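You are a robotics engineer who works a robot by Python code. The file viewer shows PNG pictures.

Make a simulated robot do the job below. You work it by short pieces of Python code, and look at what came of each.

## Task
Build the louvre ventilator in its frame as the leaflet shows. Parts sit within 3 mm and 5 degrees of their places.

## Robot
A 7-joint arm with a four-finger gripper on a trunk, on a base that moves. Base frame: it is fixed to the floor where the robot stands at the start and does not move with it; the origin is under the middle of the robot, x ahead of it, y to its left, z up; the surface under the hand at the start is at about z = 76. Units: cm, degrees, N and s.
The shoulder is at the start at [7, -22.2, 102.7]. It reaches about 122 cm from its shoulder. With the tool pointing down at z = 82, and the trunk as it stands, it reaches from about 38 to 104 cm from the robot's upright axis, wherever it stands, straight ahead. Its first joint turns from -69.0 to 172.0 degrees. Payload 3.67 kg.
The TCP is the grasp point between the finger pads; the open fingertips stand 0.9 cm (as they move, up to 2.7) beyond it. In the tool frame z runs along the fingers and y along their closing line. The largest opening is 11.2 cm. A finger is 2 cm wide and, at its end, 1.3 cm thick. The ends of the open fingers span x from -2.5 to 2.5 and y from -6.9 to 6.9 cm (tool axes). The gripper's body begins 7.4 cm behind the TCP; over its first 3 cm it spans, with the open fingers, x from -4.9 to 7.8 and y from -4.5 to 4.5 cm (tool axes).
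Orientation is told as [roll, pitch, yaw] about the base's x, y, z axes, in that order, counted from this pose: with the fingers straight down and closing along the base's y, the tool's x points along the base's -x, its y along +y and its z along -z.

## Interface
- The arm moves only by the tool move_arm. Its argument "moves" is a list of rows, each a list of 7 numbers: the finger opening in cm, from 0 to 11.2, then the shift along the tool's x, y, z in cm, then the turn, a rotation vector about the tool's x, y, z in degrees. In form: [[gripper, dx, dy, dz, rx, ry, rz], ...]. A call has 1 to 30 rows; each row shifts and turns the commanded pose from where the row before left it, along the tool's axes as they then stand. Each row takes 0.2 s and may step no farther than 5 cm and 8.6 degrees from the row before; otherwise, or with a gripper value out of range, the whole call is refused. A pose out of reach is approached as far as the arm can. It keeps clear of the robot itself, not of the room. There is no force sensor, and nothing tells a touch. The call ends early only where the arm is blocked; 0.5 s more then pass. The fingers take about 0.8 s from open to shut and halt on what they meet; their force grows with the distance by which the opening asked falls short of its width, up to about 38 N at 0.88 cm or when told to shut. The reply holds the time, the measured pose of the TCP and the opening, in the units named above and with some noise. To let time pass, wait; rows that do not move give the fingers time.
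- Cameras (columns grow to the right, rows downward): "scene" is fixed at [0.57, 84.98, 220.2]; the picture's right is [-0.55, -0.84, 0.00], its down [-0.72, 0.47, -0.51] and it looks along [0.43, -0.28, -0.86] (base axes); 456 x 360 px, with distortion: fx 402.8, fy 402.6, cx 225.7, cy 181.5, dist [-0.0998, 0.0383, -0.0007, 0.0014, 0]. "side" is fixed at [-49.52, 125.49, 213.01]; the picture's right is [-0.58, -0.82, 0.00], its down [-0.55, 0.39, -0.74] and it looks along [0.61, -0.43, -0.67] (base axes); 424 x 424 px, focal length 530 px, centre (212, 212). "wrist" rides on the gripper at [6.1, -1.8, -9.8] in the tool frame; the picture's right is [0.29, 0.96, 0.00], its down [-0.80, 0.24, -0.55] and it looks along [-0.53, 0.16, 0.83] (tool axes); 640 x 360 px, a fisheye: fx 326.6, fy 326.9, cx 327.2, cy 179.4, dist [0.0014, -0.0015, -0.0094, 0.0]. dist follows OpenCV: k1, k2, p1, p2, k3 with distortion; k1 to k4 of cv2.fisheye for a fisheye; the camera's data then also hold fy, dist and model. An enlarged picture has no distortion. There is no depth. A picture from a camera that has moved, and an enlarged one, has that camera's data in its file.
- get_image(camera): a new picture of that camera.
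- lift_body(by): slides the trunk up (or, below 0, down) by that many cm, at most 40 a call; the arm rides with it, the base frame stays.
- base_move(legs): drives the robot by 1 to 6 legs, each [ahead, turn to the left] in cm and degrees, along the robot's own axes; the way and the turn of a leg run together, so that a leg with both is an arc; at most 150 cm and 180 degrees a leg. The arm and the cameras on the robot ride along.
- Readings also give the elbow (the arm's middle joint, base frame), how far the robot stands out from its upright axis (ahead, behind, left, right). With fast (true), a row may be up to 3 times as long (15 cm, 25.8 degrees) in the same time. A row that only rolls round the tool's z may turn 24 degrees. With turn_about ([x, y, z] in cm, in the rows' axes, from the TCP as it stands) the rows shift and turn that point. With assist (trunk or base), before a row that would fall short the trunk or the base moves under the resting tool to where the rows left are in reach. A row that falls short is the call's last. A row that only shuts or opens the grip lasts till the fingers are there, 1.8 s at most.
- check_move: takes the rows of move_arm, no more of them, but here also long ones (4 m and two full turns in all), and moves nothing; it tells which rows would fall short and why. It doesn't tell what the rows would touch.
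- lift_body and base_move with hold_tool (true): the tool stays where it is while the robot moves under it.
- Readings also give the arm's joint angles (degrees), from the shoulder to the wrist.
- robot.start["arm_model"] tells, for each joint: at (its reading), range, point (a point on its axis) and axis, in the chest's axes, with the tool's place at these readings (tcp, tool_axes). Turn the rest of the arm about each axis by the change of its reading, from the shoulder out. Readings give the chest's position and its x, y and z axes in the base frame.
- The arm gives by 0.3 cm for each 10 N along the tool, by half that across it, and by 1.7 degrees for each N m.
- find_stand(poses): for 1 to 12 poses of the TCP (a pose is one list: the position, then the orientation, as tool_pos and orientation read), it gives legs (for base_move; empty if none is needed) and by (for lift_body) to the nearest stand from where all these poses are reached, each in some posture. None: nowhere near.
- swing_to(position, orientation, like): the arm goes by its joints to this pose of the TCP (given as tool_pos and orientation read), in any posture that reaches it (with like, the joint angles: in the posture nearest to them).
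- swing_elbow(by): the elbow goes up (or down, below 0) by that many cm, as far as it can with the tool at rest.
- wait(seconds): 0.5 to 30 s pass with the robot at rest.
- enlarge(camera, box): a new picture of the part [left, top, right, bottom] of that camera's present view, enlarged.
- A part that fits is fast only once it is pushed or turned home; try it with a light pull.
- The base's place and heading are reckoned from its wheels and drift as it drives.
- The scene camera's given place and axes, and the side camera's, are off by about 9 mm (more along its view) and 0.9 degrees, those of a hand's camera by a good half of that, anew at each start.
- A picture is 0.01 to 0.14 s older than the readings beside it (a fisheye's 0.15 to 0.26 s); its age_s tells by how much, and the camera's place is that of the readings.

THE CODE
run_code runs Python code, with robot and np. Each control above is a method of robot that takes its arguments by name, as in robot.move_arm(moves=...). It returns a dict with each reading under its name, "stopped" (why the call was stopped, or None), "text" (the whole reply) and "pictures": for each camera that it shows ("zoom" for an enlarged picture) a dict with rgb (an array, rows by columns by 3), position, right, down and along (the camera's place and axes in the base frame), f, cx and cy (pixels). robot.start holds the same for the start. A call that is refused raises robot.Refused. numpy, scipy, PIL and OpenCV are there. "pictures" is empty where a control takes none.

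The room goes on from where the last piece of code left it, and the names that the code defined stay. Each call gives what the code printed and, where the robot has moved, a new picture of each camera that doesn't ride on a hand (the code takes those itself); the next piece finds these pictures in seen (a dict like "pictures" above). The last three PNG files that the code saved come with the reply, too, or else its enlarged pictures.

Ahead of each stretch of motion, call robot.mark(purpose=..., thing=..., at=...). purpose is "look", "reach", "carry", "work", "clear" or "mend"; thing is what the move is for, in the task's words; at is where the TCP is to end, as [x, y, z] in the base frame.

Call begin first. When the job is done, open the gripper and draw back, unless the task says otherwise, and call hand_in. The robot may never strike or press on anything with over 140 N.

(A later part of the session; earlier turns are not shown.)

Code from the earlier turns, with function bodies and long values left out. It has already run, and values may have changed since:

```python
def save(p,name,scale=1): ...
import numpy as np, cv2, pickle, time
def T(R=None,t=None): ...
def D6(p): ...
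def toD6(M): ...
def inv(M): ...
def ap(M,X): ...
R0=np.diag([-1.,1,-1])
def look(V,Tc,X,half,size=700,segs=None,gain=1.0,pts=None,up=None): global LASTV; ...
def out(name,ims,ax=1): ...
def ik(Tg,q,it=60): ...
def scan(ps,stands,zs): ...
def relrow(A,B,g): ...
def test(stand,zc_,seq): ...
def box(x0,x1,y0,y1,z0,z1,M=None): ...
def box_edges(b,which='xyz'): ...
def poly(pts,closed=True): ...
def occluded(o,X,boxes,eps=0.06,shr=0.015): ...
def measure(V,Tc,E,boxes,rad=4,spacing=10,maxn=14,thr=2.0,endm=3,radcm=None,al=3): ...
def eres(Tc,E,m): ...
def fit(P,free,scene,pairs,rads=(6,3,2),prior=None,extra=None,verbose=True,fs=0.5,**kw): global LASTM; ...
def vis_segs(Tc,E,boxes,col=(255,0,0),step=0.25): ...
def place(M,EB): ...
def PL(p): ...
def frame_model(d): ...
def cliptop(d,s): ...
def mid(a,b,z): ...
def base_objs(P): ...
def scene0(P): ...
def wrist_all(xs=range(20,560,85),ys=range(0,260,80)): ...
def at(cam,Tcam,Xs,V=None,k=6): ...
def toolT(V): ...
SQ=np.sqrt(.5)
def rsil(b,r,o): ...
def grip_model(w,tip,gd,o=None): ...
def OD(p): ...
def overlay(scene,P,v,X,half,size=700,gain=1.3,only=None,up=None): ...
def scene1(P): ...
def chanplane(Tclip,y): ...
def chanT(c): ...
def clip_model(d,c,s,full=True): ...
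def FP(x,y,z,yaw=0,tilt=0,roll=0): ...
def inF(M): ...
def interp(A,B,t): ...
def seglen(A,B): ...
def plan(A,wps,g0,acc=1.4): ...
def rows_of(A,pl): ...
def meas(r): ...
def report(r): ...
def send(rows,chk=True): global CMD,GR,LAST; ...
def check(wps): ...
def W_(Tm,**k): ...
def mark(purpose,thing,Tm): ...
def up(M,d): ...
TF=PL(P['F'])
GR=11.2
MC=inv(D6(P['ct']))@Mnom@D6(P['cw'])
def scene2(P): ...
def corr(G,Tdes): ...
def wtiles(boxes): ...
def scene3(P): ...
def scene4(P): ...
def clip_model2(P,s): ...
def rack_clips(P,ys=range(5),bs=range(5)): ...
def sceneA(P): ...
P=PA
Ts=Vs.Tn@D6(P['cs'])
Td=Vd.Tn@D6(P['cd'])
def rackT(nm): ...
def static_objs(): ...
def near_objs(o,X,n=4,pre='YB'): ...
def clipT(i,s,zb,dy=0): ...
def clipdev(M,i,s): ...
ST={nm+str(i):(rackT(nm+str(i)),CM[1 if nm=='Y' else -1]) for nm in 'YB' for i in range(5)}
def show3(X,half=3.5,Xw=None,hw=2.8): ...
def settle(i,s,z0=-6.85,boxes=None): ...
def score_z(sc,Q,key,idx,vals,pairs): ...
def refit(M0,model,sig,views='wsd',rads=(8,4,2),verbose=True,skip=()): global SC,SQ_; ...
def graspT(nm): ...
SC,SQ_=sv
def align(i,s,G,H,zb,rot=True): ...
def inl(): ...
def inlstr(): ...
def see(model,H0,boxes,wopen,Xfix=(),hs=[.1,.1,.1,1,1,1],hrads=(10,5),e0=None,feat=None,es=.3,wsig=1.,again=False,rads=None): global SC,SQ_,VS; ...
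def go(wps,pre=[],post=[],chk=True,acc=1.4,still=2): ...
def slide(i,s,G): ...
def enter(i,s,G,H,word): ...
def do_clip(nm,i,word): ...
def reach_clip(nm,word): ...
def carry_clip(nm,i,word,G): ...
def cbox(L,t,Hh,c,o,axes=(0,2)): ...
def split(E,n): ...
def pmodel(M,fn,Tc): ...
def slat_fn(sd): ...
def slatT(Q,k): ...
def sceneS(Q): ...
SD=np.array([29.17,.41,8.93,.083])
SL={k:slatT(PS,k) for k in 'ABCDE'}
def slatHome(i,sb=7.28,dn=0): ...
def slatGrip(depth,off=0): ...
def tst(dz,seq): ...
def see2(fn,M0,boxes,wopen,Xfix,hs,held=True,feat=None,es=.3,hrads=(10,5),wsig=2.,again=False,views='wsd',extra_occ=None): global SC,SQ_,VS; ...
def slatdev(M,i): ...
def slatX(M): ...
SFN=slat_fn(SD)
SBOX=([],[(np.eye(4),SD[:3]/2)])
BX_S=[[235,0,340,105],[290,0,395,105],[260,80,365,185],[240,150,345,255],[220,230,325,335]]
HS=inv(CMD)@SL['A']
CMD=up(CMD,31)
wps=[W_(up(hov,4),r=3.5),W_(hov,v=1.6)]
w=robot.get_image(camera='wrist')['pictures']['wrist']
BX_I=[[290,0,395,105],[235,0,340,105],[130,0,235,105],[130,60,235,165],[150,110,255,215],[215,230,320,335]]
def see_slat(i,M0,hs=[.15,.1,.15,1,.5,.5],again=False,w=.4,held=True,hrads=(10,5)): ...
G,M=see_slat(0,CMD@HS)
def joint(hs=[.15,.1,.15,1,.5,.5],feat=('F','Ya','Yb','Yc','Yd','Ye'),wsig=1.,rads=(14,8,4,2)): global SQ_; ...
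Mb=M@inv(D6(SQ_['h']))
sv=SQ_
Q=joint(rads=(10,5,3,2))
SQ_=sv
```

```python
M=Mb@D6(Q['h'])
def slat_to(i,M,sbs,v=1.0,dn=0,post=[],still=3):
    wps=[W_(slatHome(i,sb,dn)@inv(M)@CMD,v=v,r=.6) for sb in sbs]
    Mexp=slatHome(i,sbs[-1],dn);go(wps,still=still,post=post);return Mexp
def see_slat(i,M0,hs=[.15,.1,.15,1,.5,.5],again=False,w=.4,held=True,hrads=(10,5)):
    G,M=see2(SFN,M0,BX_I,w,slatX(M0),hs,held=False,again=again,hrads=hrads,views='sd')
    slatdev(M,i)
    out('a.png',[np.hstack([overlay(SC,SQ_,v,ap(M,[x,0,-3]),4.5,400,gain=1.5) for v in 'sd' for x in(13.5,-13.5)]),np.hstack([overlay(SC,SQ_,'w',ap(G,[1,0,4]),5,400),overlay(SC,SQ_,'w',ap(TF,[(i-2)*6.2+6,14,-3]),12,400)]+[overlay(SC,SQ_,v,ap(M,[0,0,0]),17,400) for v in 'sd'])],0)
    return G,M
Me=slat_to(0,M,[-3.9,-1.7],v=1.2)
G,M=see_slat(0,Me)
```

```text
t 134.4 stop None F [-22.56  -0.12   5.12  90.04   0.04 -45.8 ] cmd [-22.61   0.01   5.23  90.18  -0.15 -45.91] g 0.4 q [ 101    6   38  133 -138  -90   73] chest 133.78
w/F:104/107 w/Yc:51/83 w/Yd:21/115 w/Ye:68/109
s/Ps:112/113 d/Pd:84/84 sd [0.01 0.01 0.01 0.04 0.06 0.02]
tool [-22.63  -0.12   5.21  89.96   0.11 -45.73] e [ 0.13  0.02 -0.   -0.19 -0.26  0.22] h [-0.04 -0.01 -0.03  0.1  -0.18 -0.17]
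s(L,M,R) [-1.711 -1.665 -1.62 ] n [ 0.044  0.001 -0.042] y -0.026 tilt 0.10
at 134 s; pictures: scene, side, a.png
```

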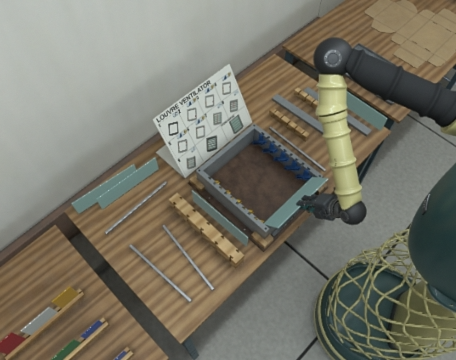

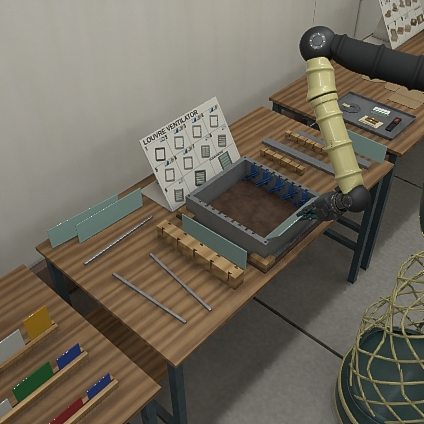

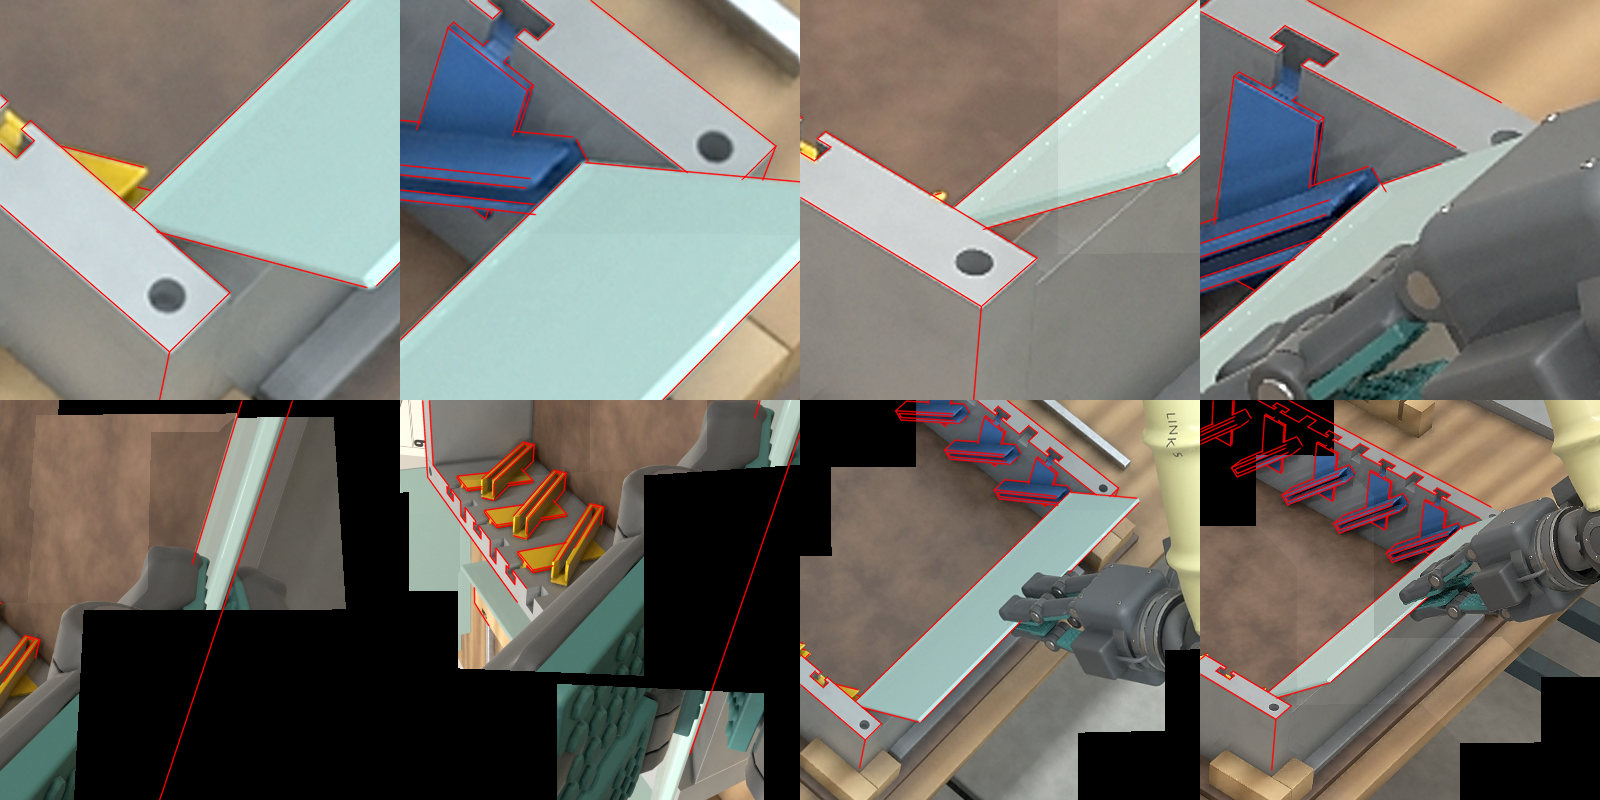

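```python
mark('work','first slat',slatHome(0,2.45)@inv(M)@CMD)
Me=slat_to(0,M,[0.0],v=.5,still=2)
G,M=see_slat(0,Me)
```

```text
t 135.7 stop None F [-21.55  -0.05   3.89  90.04  -0.1  -45.9 ] cmd [-21.45   0.07   4.04  90.35  -0.33 -46.02] g 0.4 q [ 100    6   37  131 -139  -89   72] chest 133.79
w/F:105/111 w/Yc:54/77 w/Yd:17/116 w/Ye:77/111
s/Ps:105/106 d/Pd:79/79 sd [0.01 0.01 0.01 0.04 0.06 0.03]
tool [-21.54  -0.08   4.09  90.23  -0.09 -45.82] e [ 0.14  0.03 -0.11 -0.2  -0.24  0.12] h [ 0.01  0.04  0.07 -0.01  0.1   0.05]
s(L,M,R) [-0.042 -0.066 -0.091] n [-0.05  -0.038 -0.025] y -0.002 tilt -0.01
at 136 s; pictures: scene, side, a.png
```

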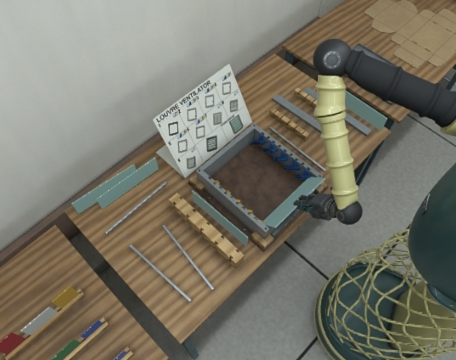

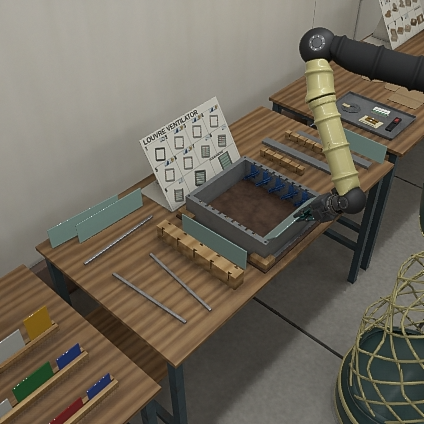

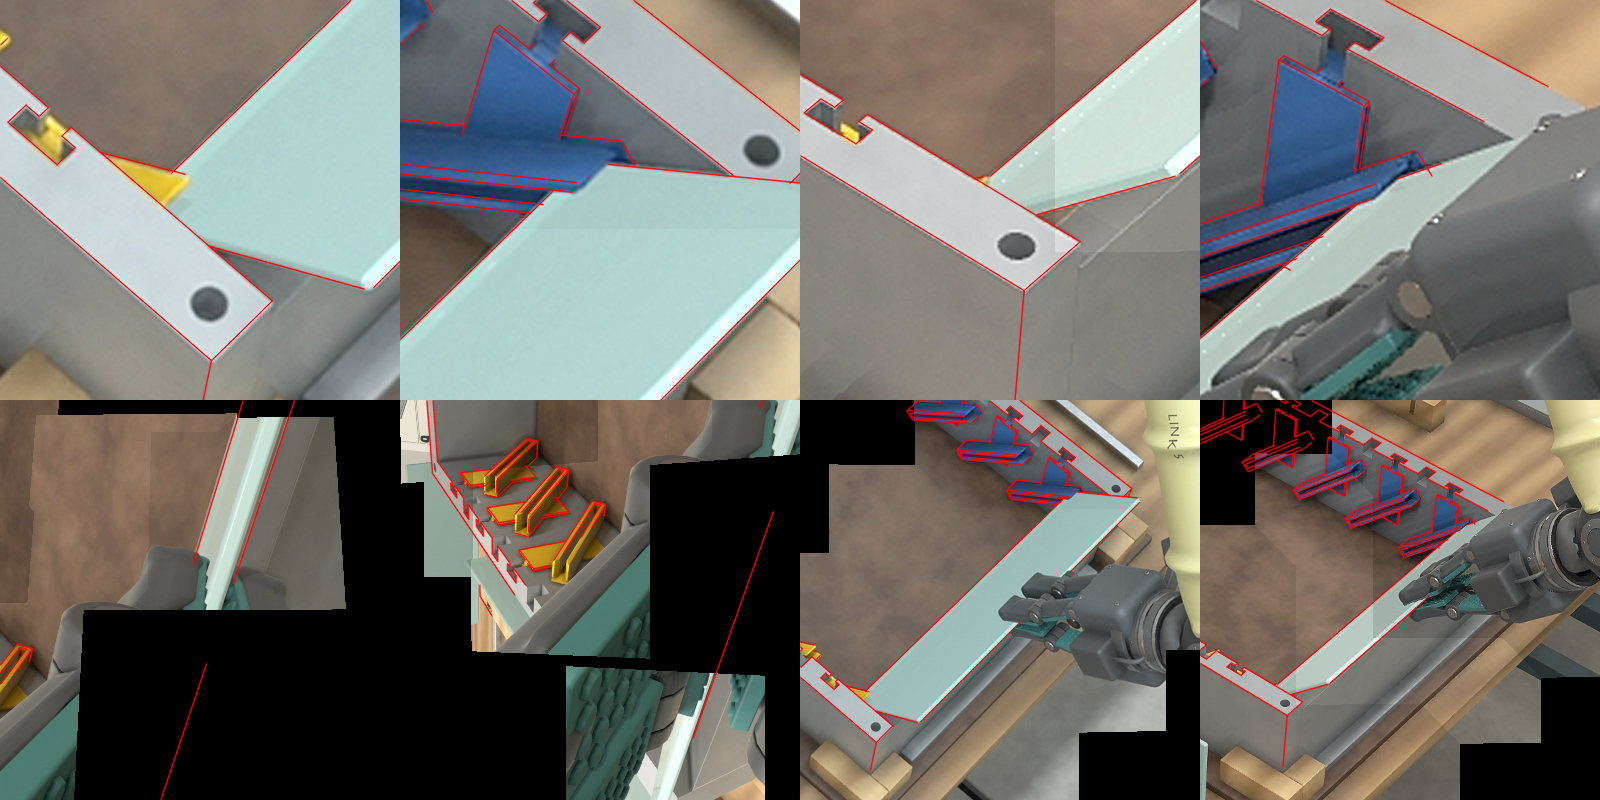

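```python
SDIR=TF[:3,:3]@np.array([SQ,0,-SQ]);NDIR=TF[:3,:3]@np.array([SQ,0,SQ])
def along(M,ds,dn=0): return T(None,SDIR*ds+NDIR*dn)@M
go([W_(along(CMD,2.5),v=.9)],post=[1.3],still=3,chk=False)
VS={'s':at('scene',Ts,slatX(slatHome(0,5))),'d':at('side',Td,slatX(slatHome(0,5)))}
out('b.png',[look(VS[v],Tc_,ap(slatHome(0,5),[0,0,0]),18,750,gain=1.4) for v,Tc_ in(('s',Ts),('d',Td))])
```

```text
t 137.6 stop None F [-19.76   0.03   2.26  90.04  -0.1  -45.9 ] cmd [-19.68   0.07   2.27  90.35  -0.33 -46.02] g 1.3 q [  99    6   36  129 -141  -87   71] chest 134.03
at 138 s; pictures: scene, side, b.png
```

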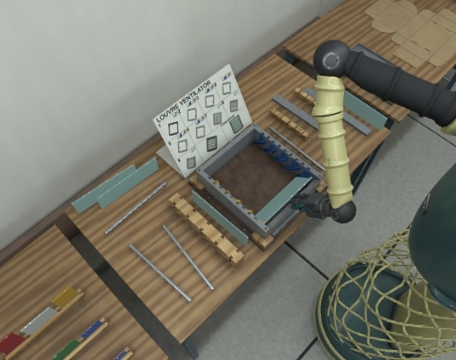

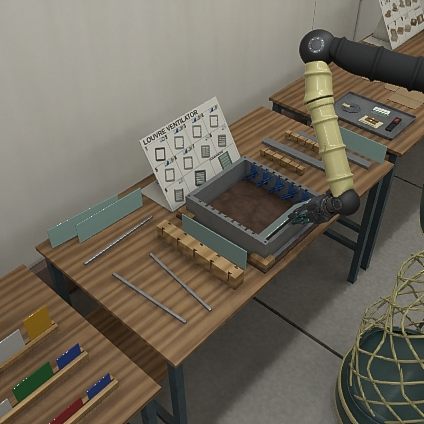

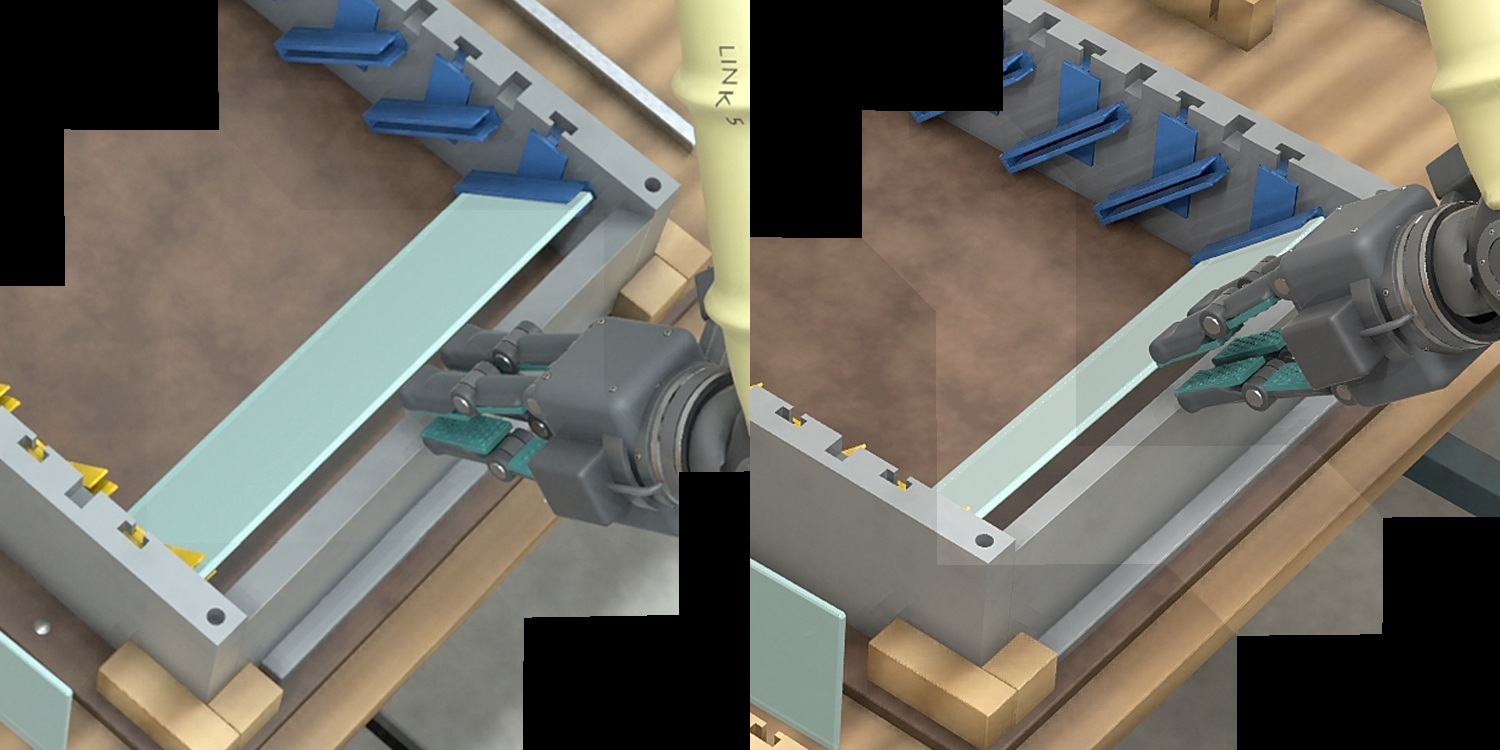

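```python
G,M=see_slat(0,slatHome(0),hs=[.1,.05,.3,.5,.3,.3],w=1.3)
ST['slat0']=(M,SBOX)
gE=SL['E']@slatGrip(2);gB=SL['B']@slatGrip(2)
for g in(gE,gB):
    print(check([W_(up(CMD,4)),W_(up(g,6)),W_(g),W_(up(g,12)),W_(up(slatHome(1,-5)@slatGrip(2),3)),W_(slatHome(1,-5)@slatGrip(2)),W_(slatHome(1)@slatGrip(2))]))
```

```text
w/F:90/103 w/Ya:12/22 w/Yc:7/13 w/Yd:33/118 w/Ye:66/110
s/Ps:90/90 d/Pd:61/61 sd [0.1  0.01 0.02 0.04 0.12 0.06]
tool [-19.69  -0.01   2.32  90.34  -0.12 -45.82] e [ 0.08 -0.03 -0.05 -0.2  -0.2   0.01] h [ 0.    0.02 -0.09 -0.09 -0.14 -0.04]
s(L,M,R) [7.336 7.371 7.407] n [-0.005 -0.016 -0.027] y 0.011 tilt -0.09
every row is in reach
every row is in reach
at 138 s; pictures: scene, side, a.png
```

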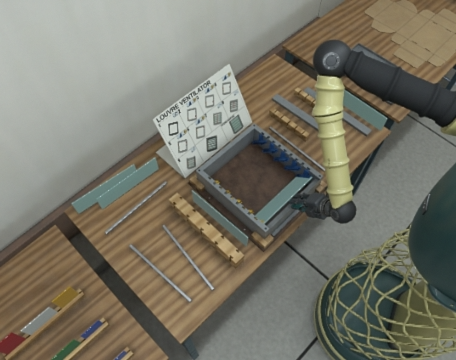

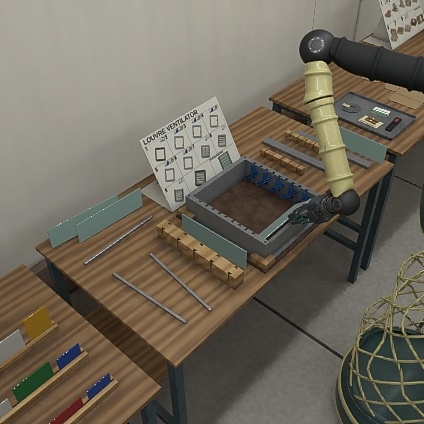

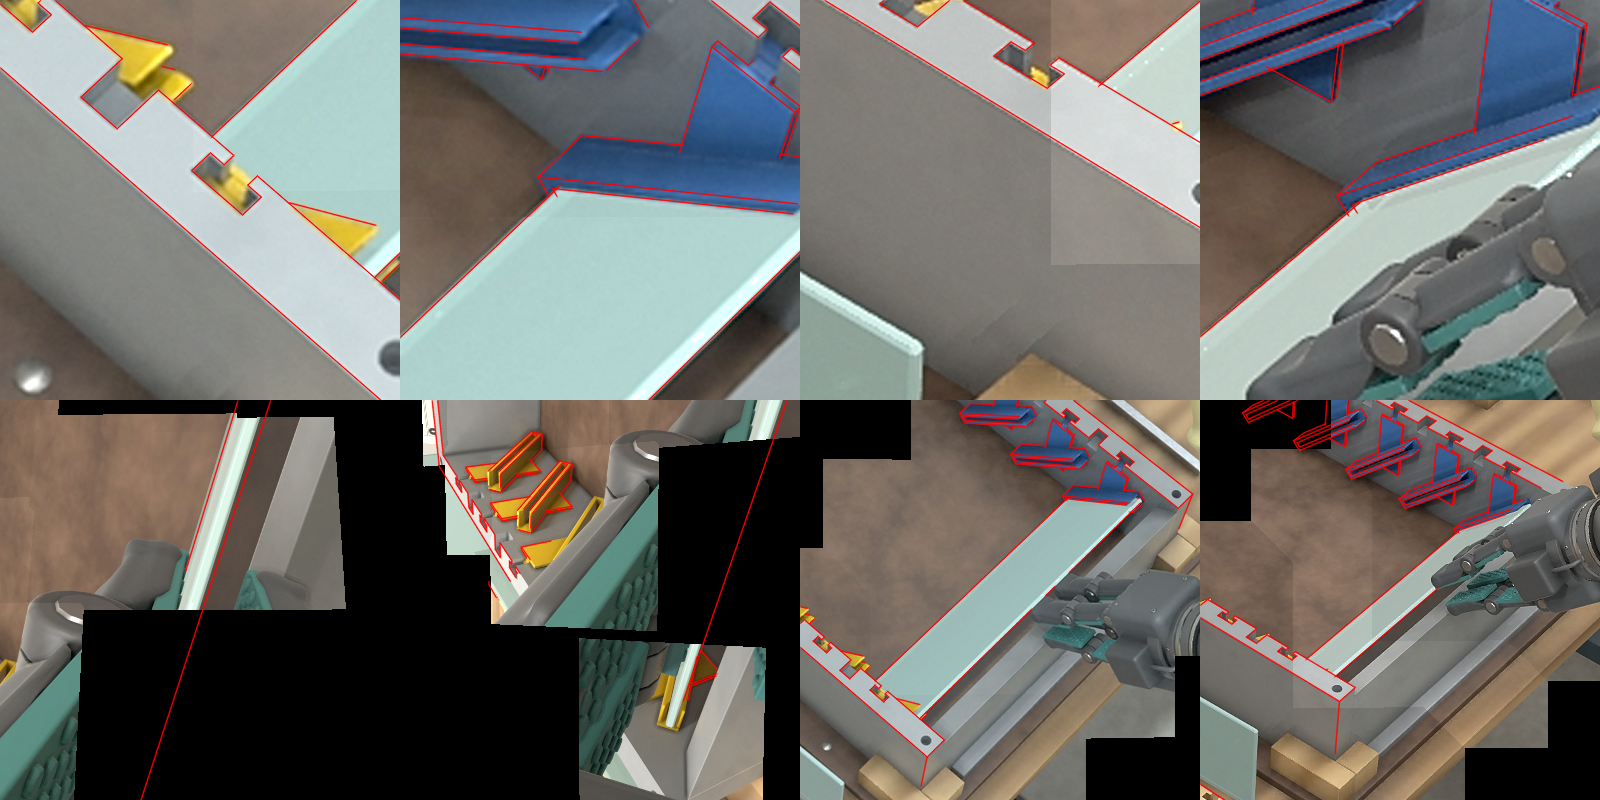

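```python
def reach_slat(k,word,depth=2.,pre=None,off=0):
    g=SL[k]@slatGrip(depth,off);mark('reach',word,g)
    pre=pre or [W_(up(CMD,4.5),r=3,g=2.)]
    go(pre+[W_(up(g,7),r=4.,g=3.2),W_(g,v=1.8)],still=2)
    ST.pop('slat'+k,None)
    V=wtiles(BX_S);C=CMD.copy();gm=grip_model(3.1,2.75,P['gd'])
    def sc(Q):
        G=C@D6(Q['e']);return {'w':(V,G@MC)},{'G':place(G,gm),'S':pmodel(SL[k],SFN,G@MC)}
    Q=fit(dict(e=np.zeros(6)),dict(e=[.01,.3,.05,.1,.1,.3]),sc,[('w','S',1)],rads=(40,20,8,3),verbose=False,spacing=7);print(inlstr(),'e',Q['e'])
    out('a.png',[overlay(sc,Q,'w',ap(C,[1,0,1]),6,600)])
    return C@D6(Q['e']),g
G,g=reach_slat('B','second slat')
```

```text
t 143.2 stop None F [ -5.64 -61.76  -0.69  -0.15   0.1   -0.  ] cmd [ -5.84 -61.72  -0.44  -0.3    0.     0.  ] g 3.11 q [146  63 -24 108 -77 -27  34] chest 133.73
w/S:62/63 e [ 0.    0.01  0.03 -0.17  0.01 -0.17]
at 143 s; pictures: scene, side, a.png
```

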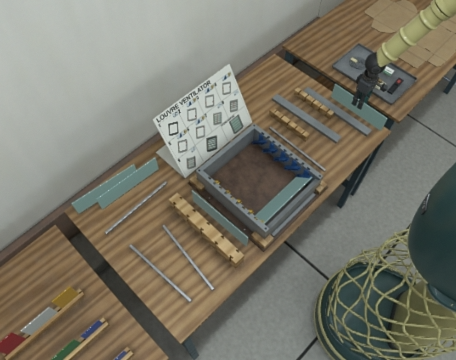

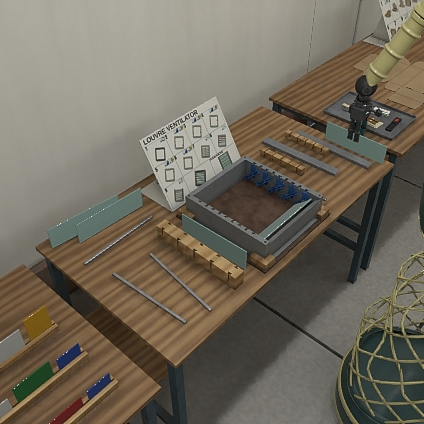

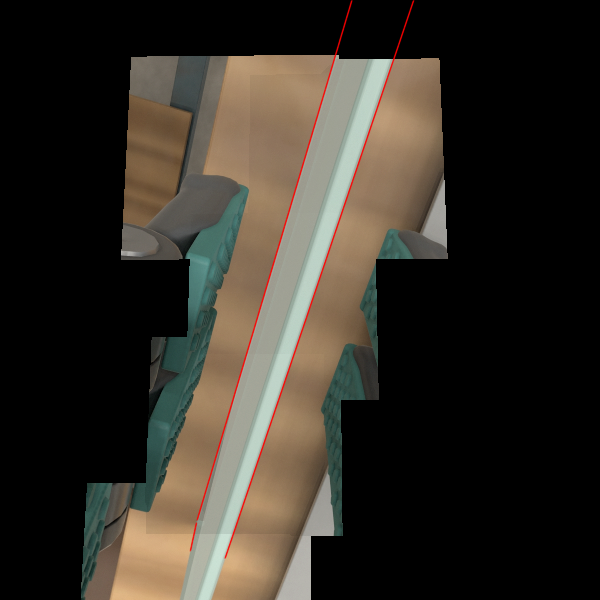

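```python
def carry_slat(k,i,word,mid=[],lift=13,sb=-5.1,dry=False):
    global HS
    HS=inv(CMD)@SL[k]@T(None,[0,0,SD[2]/2-1])@D6(np.array([0,0,0,.6,0,0]))@T(None,[0,0,-SD[2]/2+1])
    hov=slatHome(i,sb)@inv(HS)
    wps=[W_(up(CMD,lift),r=3,v=3)]+mid+[W_(up(hov,3.5),r=3.2,v=3.9),W_(hov,v=1.6)]
    lo=99
    for B,g in plan(CMD,wps,0):
        c=ap(inv(TF)@B@HS,[[x*SD[0]/2,0,-SD[2]/2] for x in np.linspace(-1,1,15)])
        m=(np.abs(c[:,0])<21)&(np.abs(c[:,1])<19)
        if m.any(): lo=min(lo,c[m,2].min())
        if dry: print(inF(B),c[0],c[-1])
    print('lowest over frame',lo);assert lo>.4
    if dry: print(check(wps));return
    mark('carry',word,hov);go(wps,pre=[0],still=3)
    return see_slat(i,CMD@HS)
G,M=carry_slat('B',1,'second slat')
```

```text
lowest over frame 0.5722034611053175
t 149.4 stop None F [-18.63  -0.24   7.27  90.04   0.04 -45.5 ] cmd [-18.62   0.     7.37  90.    -0.   -45.6 ] g 0.41 q [ 114   -4   29  132 -134  -74   81] chest 133.94
w/F:78/92 w/Ya:8/15 w/Yd:48/94 w/Ye:70/114
s/Ps:104/113 d/Pd:65/79 sd [0.01 0.01 0.02 0.04 0.07 0.03]
tool [-18.56   0.04   7.32  90.12   0.07 -45.58] e [-0.04 -0.01  0.08 -0.02 -0.07 -0.12] h [-0.25  0.19 -0.48 -0.47  0.08  0.16]
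s(L,M,R) [-4.598 -4.617 -4.637] n [-0.19  -0.15  -0.109] y -0.261 tilt -0.47
at 149 s; pictures: scene, side, a.png
```

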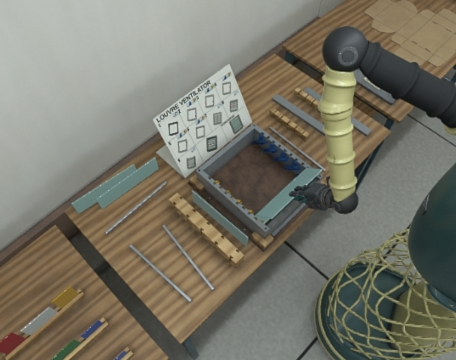

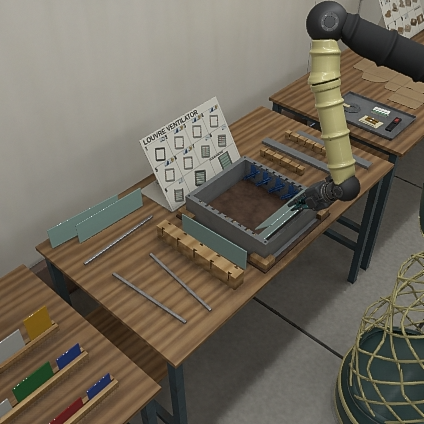

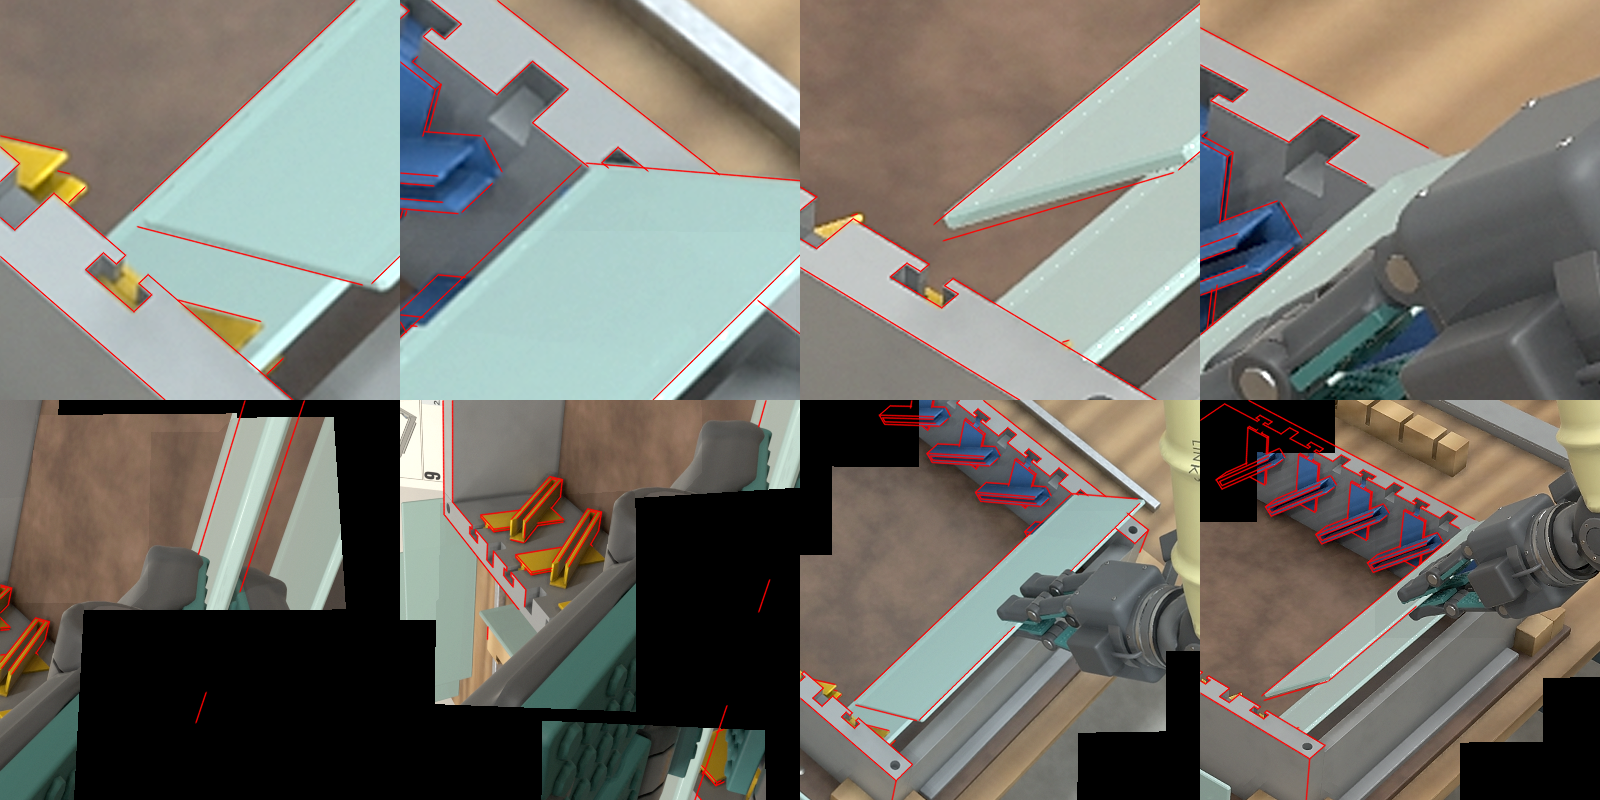

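```python
lib12=r'''
def occluded(o,X,boxes,eps=0.06,shr=0.015):
    d=X-o;L=np.linalg.norm(d,axis=1);d=d/L[:,None];oc=np.zeros(len(X),bool)
    for B,h in boxes:
        bg=len(h)>3;h=h[:3]
        oo=(o-B[:3,3])@B[:3,:3];dd=d@B[:3,:3];dd=np.where(np.abs(dd)<1e-9,1e-9,dd);hh=h-shr
        t1=(-hh-oo)/dd;t2=(hh-oo)/dd
        a=np.minimum(t1,t2).max(1);b=np.maximum(t1,t2).min(1)
        oc|=(a<b)&(b>0.3)&((a<L-eps)|bg)
    return oc
def see_slat(i,M0,hs=[.15,.1,.15,.6,.4,.4],again=False,w=.4,held=True,hrads=(8,4)):
    global SC,SQ_,VS
    if not again: VS={'w':wtiles(BX_I),'s':at('scene',Ts,slatX(M0)),'d':at('side',Td,slatX(M0))}
    vs=VS;so=static_objs();C=CMD.copy();gm=grip_model(max(w-.05,.1),2.75,P['gd']);z6=np.zeros(6)
    bg=[(M,np.r_[SD[:3]/2+[.3,.25,.45],1]) for k,(M,m) in ST.items() if k[:4]=='slat' and k[4].isdigit()];opt={'bg':False}
    def sc(Q):
        cams={'w':(vs['w'],C@D6(Q['e'])@MC),'s':(vs['s'],Ts),'d':(vs['d'],Td)}
        o=dict(so);o['G']=place(C@D6(Q['e']),gm);M=M0@D6(Q['h'])
        if opt['bg']: o['bg@s,d']=(np.zeros((0,2,3)),bg)
        for v in cams: o['P%s@%s'%(v,v)]=pmodel(M,SFN,cams[v][1])
        return cams,o
    ft=[('w',k,1. if k=='F' else 2.5) for k in ['F','Ya','Yb','Yc','Yd','Ye']];hp=[('s','Ps@s',.5),('d','Pd@d',.5)];wp=[('w','Pw@w',1.5)]
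    opt['bg']=True;best=None
    for rd in [hrads,(4,3),(14,8,4)]:
        Q=fit(dict(e=z6,h=z6),dict(h=hs),sc,hp,rads=tuple(rd)+(2,),verbose=False,spacing=7);n=inl()
        if best is None or n>best[0]: best=(n,Q)
    Qh=best[1];best=None
    for ei,rd in [(z6,(30,14,6,3)),(z6,(14,7,3))]:
        Q=fit(dict(e=ei,h=Qh['h']),dict(e=.25),sc,ft,rads=rd,verbose=False,spacing=9,prior=dict(e=z6));n=inl()
        if best is None or n>best[0]: best=(n,Q)
    Q=fit(best[1],dict(e=.25,h=hs),sc,ft+hp+wp,rads=(5,3,2),verbose=False,spacing=7,prior=dict(e=z6,h=z6))
    print(inlstr().replace('@w','').replace('@s','').replace('@d',''),'sd',LASTM[3]['h']);opt['bg']=False
    SC,SQ_=sc,Q;G=C@D6(Q['e']);M=M0@D6(Q['h']);print('tool',inF(G),'e',Q['e'],'h',Q['h']);slatdev(M,i)
    out('a.png',[np.hstack([overlay(SC,SQ_,v,ap(M,[x,0,-2]),5,400,gain=1.5) for v in 'sd' for x in(13,-13)]),np.hstack([overlay(SC,SQ_,'w',ap(G,[1,0,4]),5,400),overlay(SC,SQ_,'w',ap(TF,[(i-2)*6.2+6,14,-3]),12,400)]+[overlay(SC,SQ_,v,ap(M,[0,0,0]),17,400) for v in 'sd'])],0)
    return G,M
'''
open('lib12.py','w').write(lib12);exec(lib12)
G,M=see_slat(1,CMD@HS,again=True,hs=[.3,.1,.15,.6,.4,.4])
```

```text
w/F:97/104 w/Ya:7/14 w/Yd:41/101 w/Ye:64/120 s/Ps:58/58 d/Pd:52/52 w/Pw:2/21 sd [0.03 0.01 0.03 0.08 0.08 0.03]
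tool [-18.56   0.13   7.25  90.05  -0.01 -45.67] e [-0.13  0.04  0.13  0.07  0.01 -0.05] h [-0.12  0.04  0.31 -1.05 -0.27 -0.01]
s(L,M,R) [-5.477 -5.409 -5.34 ] n [0.048 0.045 0.043] y -0.095 tilt -1.05
at 149 s; pictures: a.png
```

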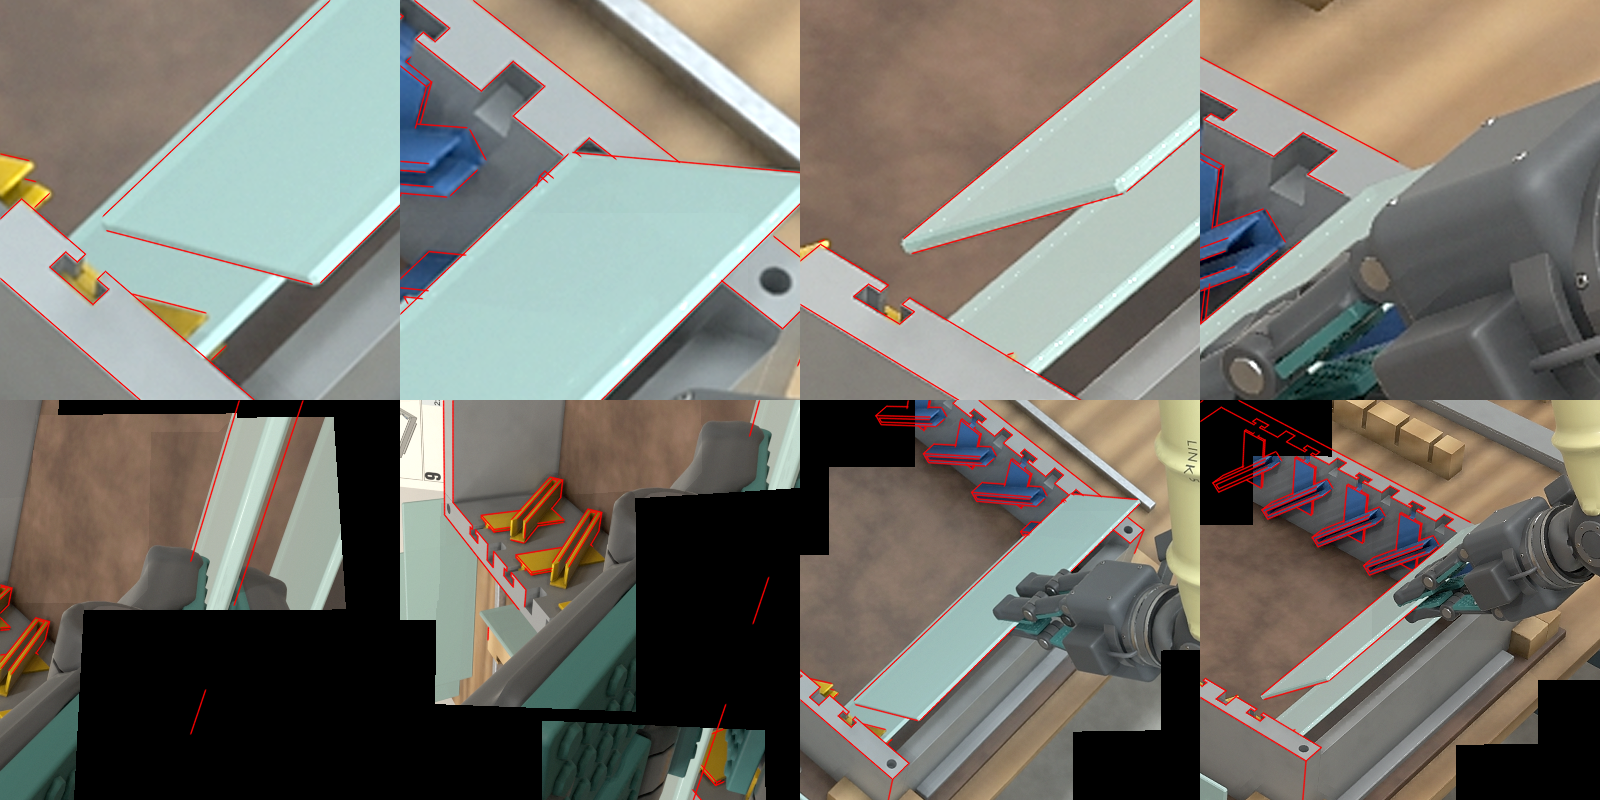

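```python
lib12=lib12.replace("""    Q=fit(best[1],dict(e=.25,h=hs),sc,ft+hp+wp,rads=(5,3,2),verbose=False,spacing=7,prior=dict(e=z6,h=z6))
""","""    Q=best[1]
    if held:
        Q=fit(Q,dict(e=[.001,.2,.001,.01,.01,.2]),sc,wp,rads=(30,14,6),verbose=False,spacing=7)
        Q=fit(Q,dict(e=.25,h=hs),sc,ft+hp+wp,rads=(10,5,3,2),verbose=False,spacing=7,prior=dict(e=z6,h=z6))
    else: Q=fit(Q,dict(e=.25,h=hs),sc,ft+hp,rads=(5,3,2),verbose=False,spacing=7,prior=dict(e=z6,h=z6))
""")
open('lib12.py','w').write(lib12);exec(lib12)
G,M=see_slat(1,CMD@HS,again=True,hs=[.3,.1,.3,.6,.4,.4])
print(toD6(inv(SL['B']@slatGrip(2))@SL['B']),toD6(inv(G)@M@T(None,[0,0,SD[2]/2])@T(R0)))
```

```text
w/F:99/104 w/Ya:10/16 w/Yd:18/101 w/Ye:96/120 s/Ps:59/59 d/Pd:52/52 w/Pw:21/21 sd [0.03 0.01 0.03 0.06 0.08 0.03]
tool [-18.71   0.05   7.29  89.98   0.02 -45.69] e [-0.05  0.12 -0.    0.09 -0.02  0.02] h [-0.13  0.05  0.29 -1.17 -0.26 -0.02]
s(L,M,R) [-5.454 -5.388 -5.322] n [0.051 0.045 0.04 ] y -0.111 tilt -1.17
[  0.     0.     5.17   0.   180.     0.  ] [ 0.2   0.01  0.41  0.48 -0.24 -0.  ]
at 149 s; pictures: a.png
```

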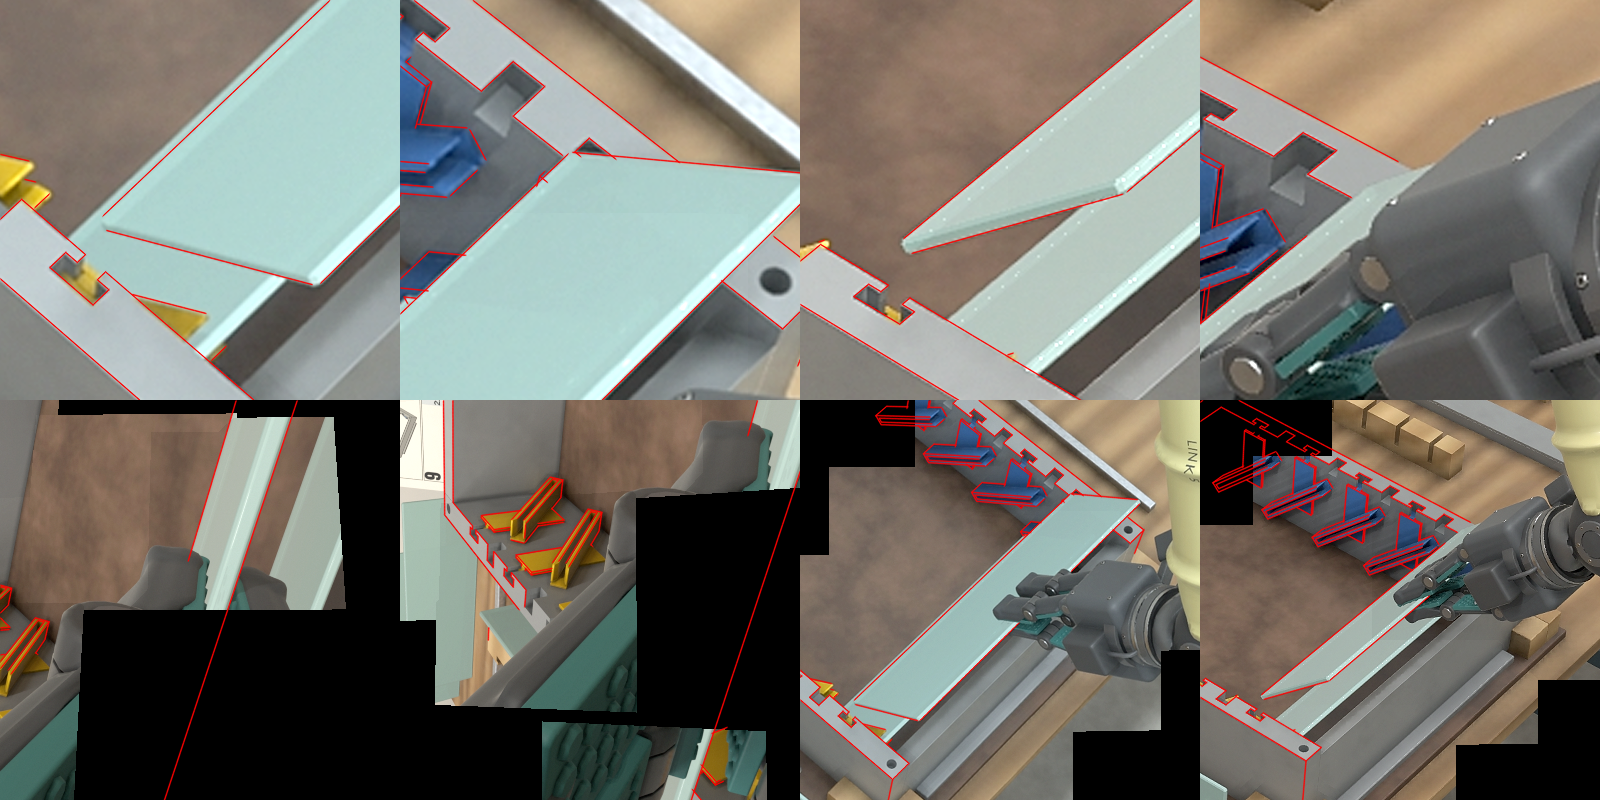

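```python
Me=slat_to(1,M,[-4.0,-1.75],v=1.2)
G,M=see_slat(1,Me)
```

```text
t 150.9 stop None F [-15.92   0.     4.78  89.9    0.18 -44.6 ] cmd [-15.95   0.15   4.9   90.02  -0.26 -44.43] g 0.41 q [ 112   -3   27  129 -136  -71   80] chest 133.94
w/F:99/103 w/Ya:0/5 w/Yd:15/98 w/Ye:85/125 s/Ps:67/67 d/Pd:79/79 w/Pw:13/22 sd [0.02 0.01 0.02 0.03 0.08 0.03]
tool [-16.16   0.09   4.9   89.95   0.13 -44.62] e [ 0.07  0.15 -0.16  0.19 -0.39  0.08] h [ 0.14  0.05 -0.01 -0.1  -0.16 -0.02]
s(L,M,R) [-1.777 -1.738 -1.698] n [-0.035 -0.041 -0.046] y 0.150 tilt -0.10
at 151 s; pictures: scene, side, a.png
```

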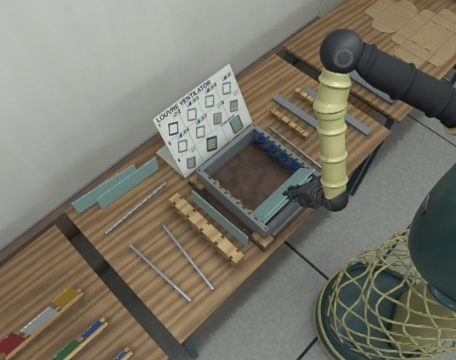

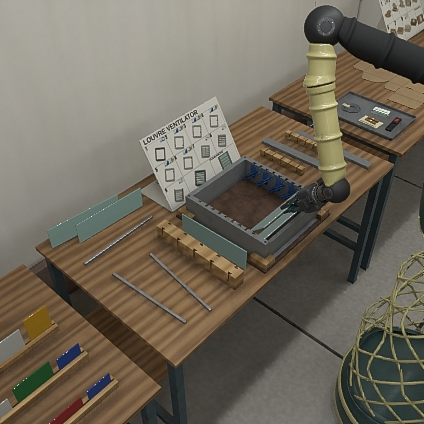

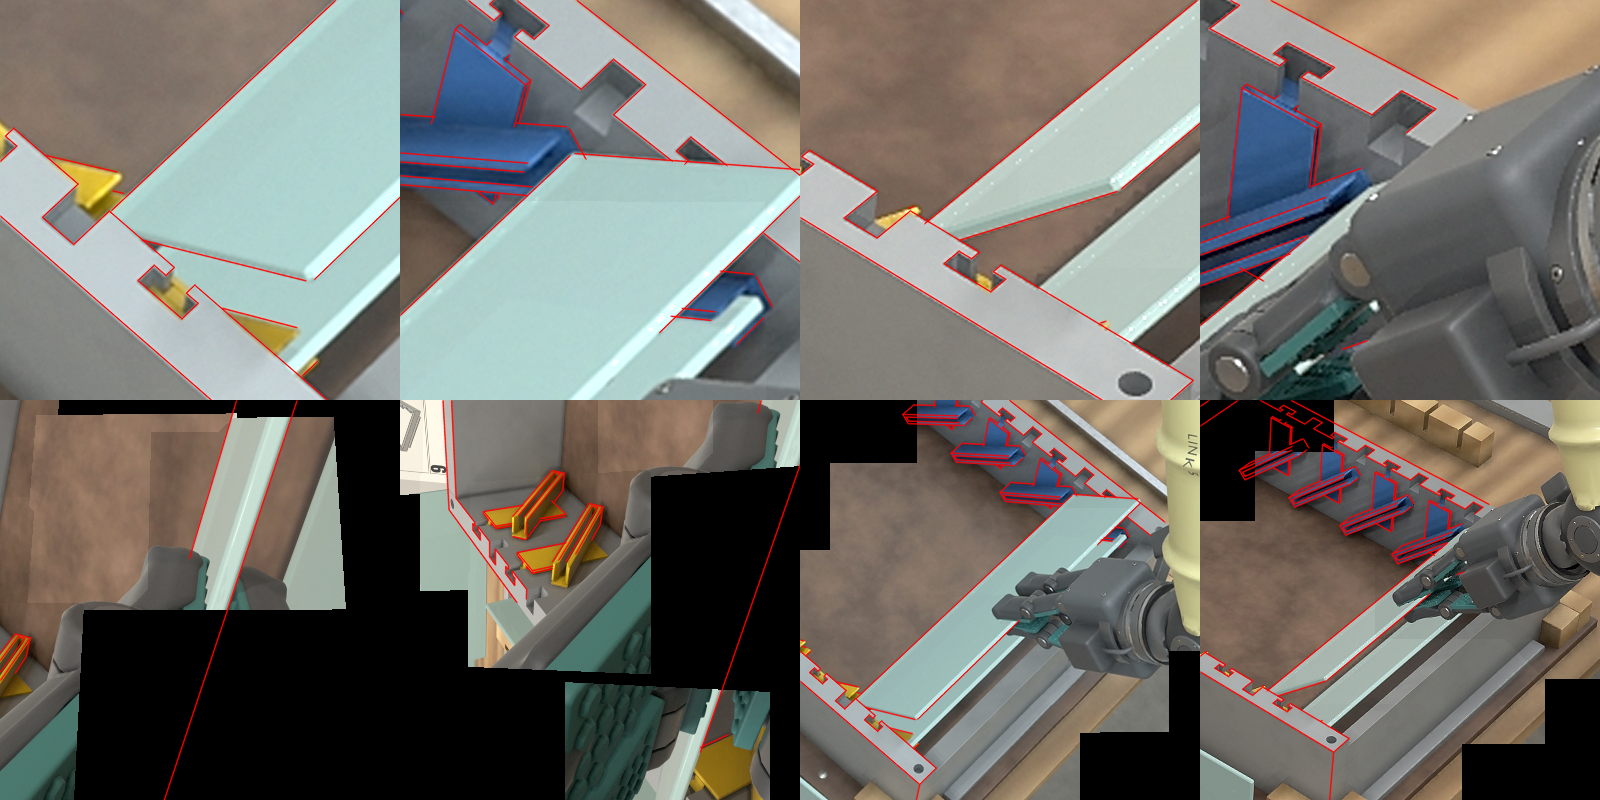

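```python
def slat_in(i,M,word):
    mark('work',word,slatHome(i)@inv(M)@CMD)
    s0=slatdev(M,i)[0][1];A=slatHome(i,0)@inv(M)@CMD
    pl=[(along(A,d),GR) for d in (s0+.06,-1.35,-.95,-.45,0)]
    send(rows_of(CMD,pl)+[[GR,0,0,0,0,0,0]]*2)
    G,M=see_slat(i,slatHome(i,0));s,n,y,t=slatdev(M,i);globals().update(G=G,M=M)
    assert s.min()>-.3 and np.abs(n).max()<.12 and abs(y)<.15
    go([W_(along(CMD,7.2-s[1]),v=1.3)],post=[1.4],still=2,chk=False)
    G,M=see_slat(i,slatHome(i,7.35),hs=[.1,.05,.3,.5,.3,.3],w=1.4,held=False);globals().update(G=G,M=M)
    ST['slat%d'%i]=(M,SBOX);return G,M
G,M=slat_in(1,M,'second slat')
```

```text
s(L,M,R) [-1.777 -1.738 -1.698] n [-0.035 -0.041 -0.046] y 0.150 tilt -0.10
t 152.8 stop None F [-14.78  -0.13   3.65  89.9    0.04 -44.6 ] cmd [-14.68   0.03   3.71  90.04  -0.42 -44.33] g 0.41 q [ 111   -3   26  127 -137  -70   79] chest 133.94
w/F:97/106 w/Yd:13/87 w/Ye:91/127 s/Ps:65/66 d/Pd:73/73 w/Pw:17/21 sd [0.02 0.01 0.02 0.03 0.09 0.03]
tool [-14.86  -0.09   3.7   89.81  -0.01 -44.38] e [ 0.12  0.14 -0.12  0.04 -0.41  0.23] h [-0.06 -0.01  0.05  0.18 -0.15 -0.16]
s(L,M,R) [-0.088 -0.05  -0.012] n [ 0.038 -0.003 -0.043] y -0.053 tilt 0.18
s(L,M,R) [-0.088 -0.05  -0.012] n [ 0.038 -0.003 -0.043] y -0.053 tilt 0.18
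t 155.0 stop None F [ -9.46  -0.05  -1.57  89.82  -0.17 -44.6 ] cmd [ -9.55   0.03  -1.42  90.04  -0.42 -44.33] g 1.43 q [ 106   -2   22  119 -141  -66   78] chest 133.94
w/Yb:1/1 w/Yd:0/1 w/Ye:94/116 s/Ps:78/78 d/Pd:48/48 sd [0.1  0.01 0.02 0.04 0.17 0.08]
tool [ -9.49   0.15  -1.57  89.84  -0.41 -44.46] e [-0.13  0.06  0.15  0.13 -0.    0.2 ] h [ 0.    0.01  0.05  0.12 -0.15 -0.08]
s(L,M,R) [7.26  7.298 7.336] n [ 0.001 -0.019 -0.039] y 0.012 tilt 0.12
at 155 s; pictures: scene, side, a.png
```

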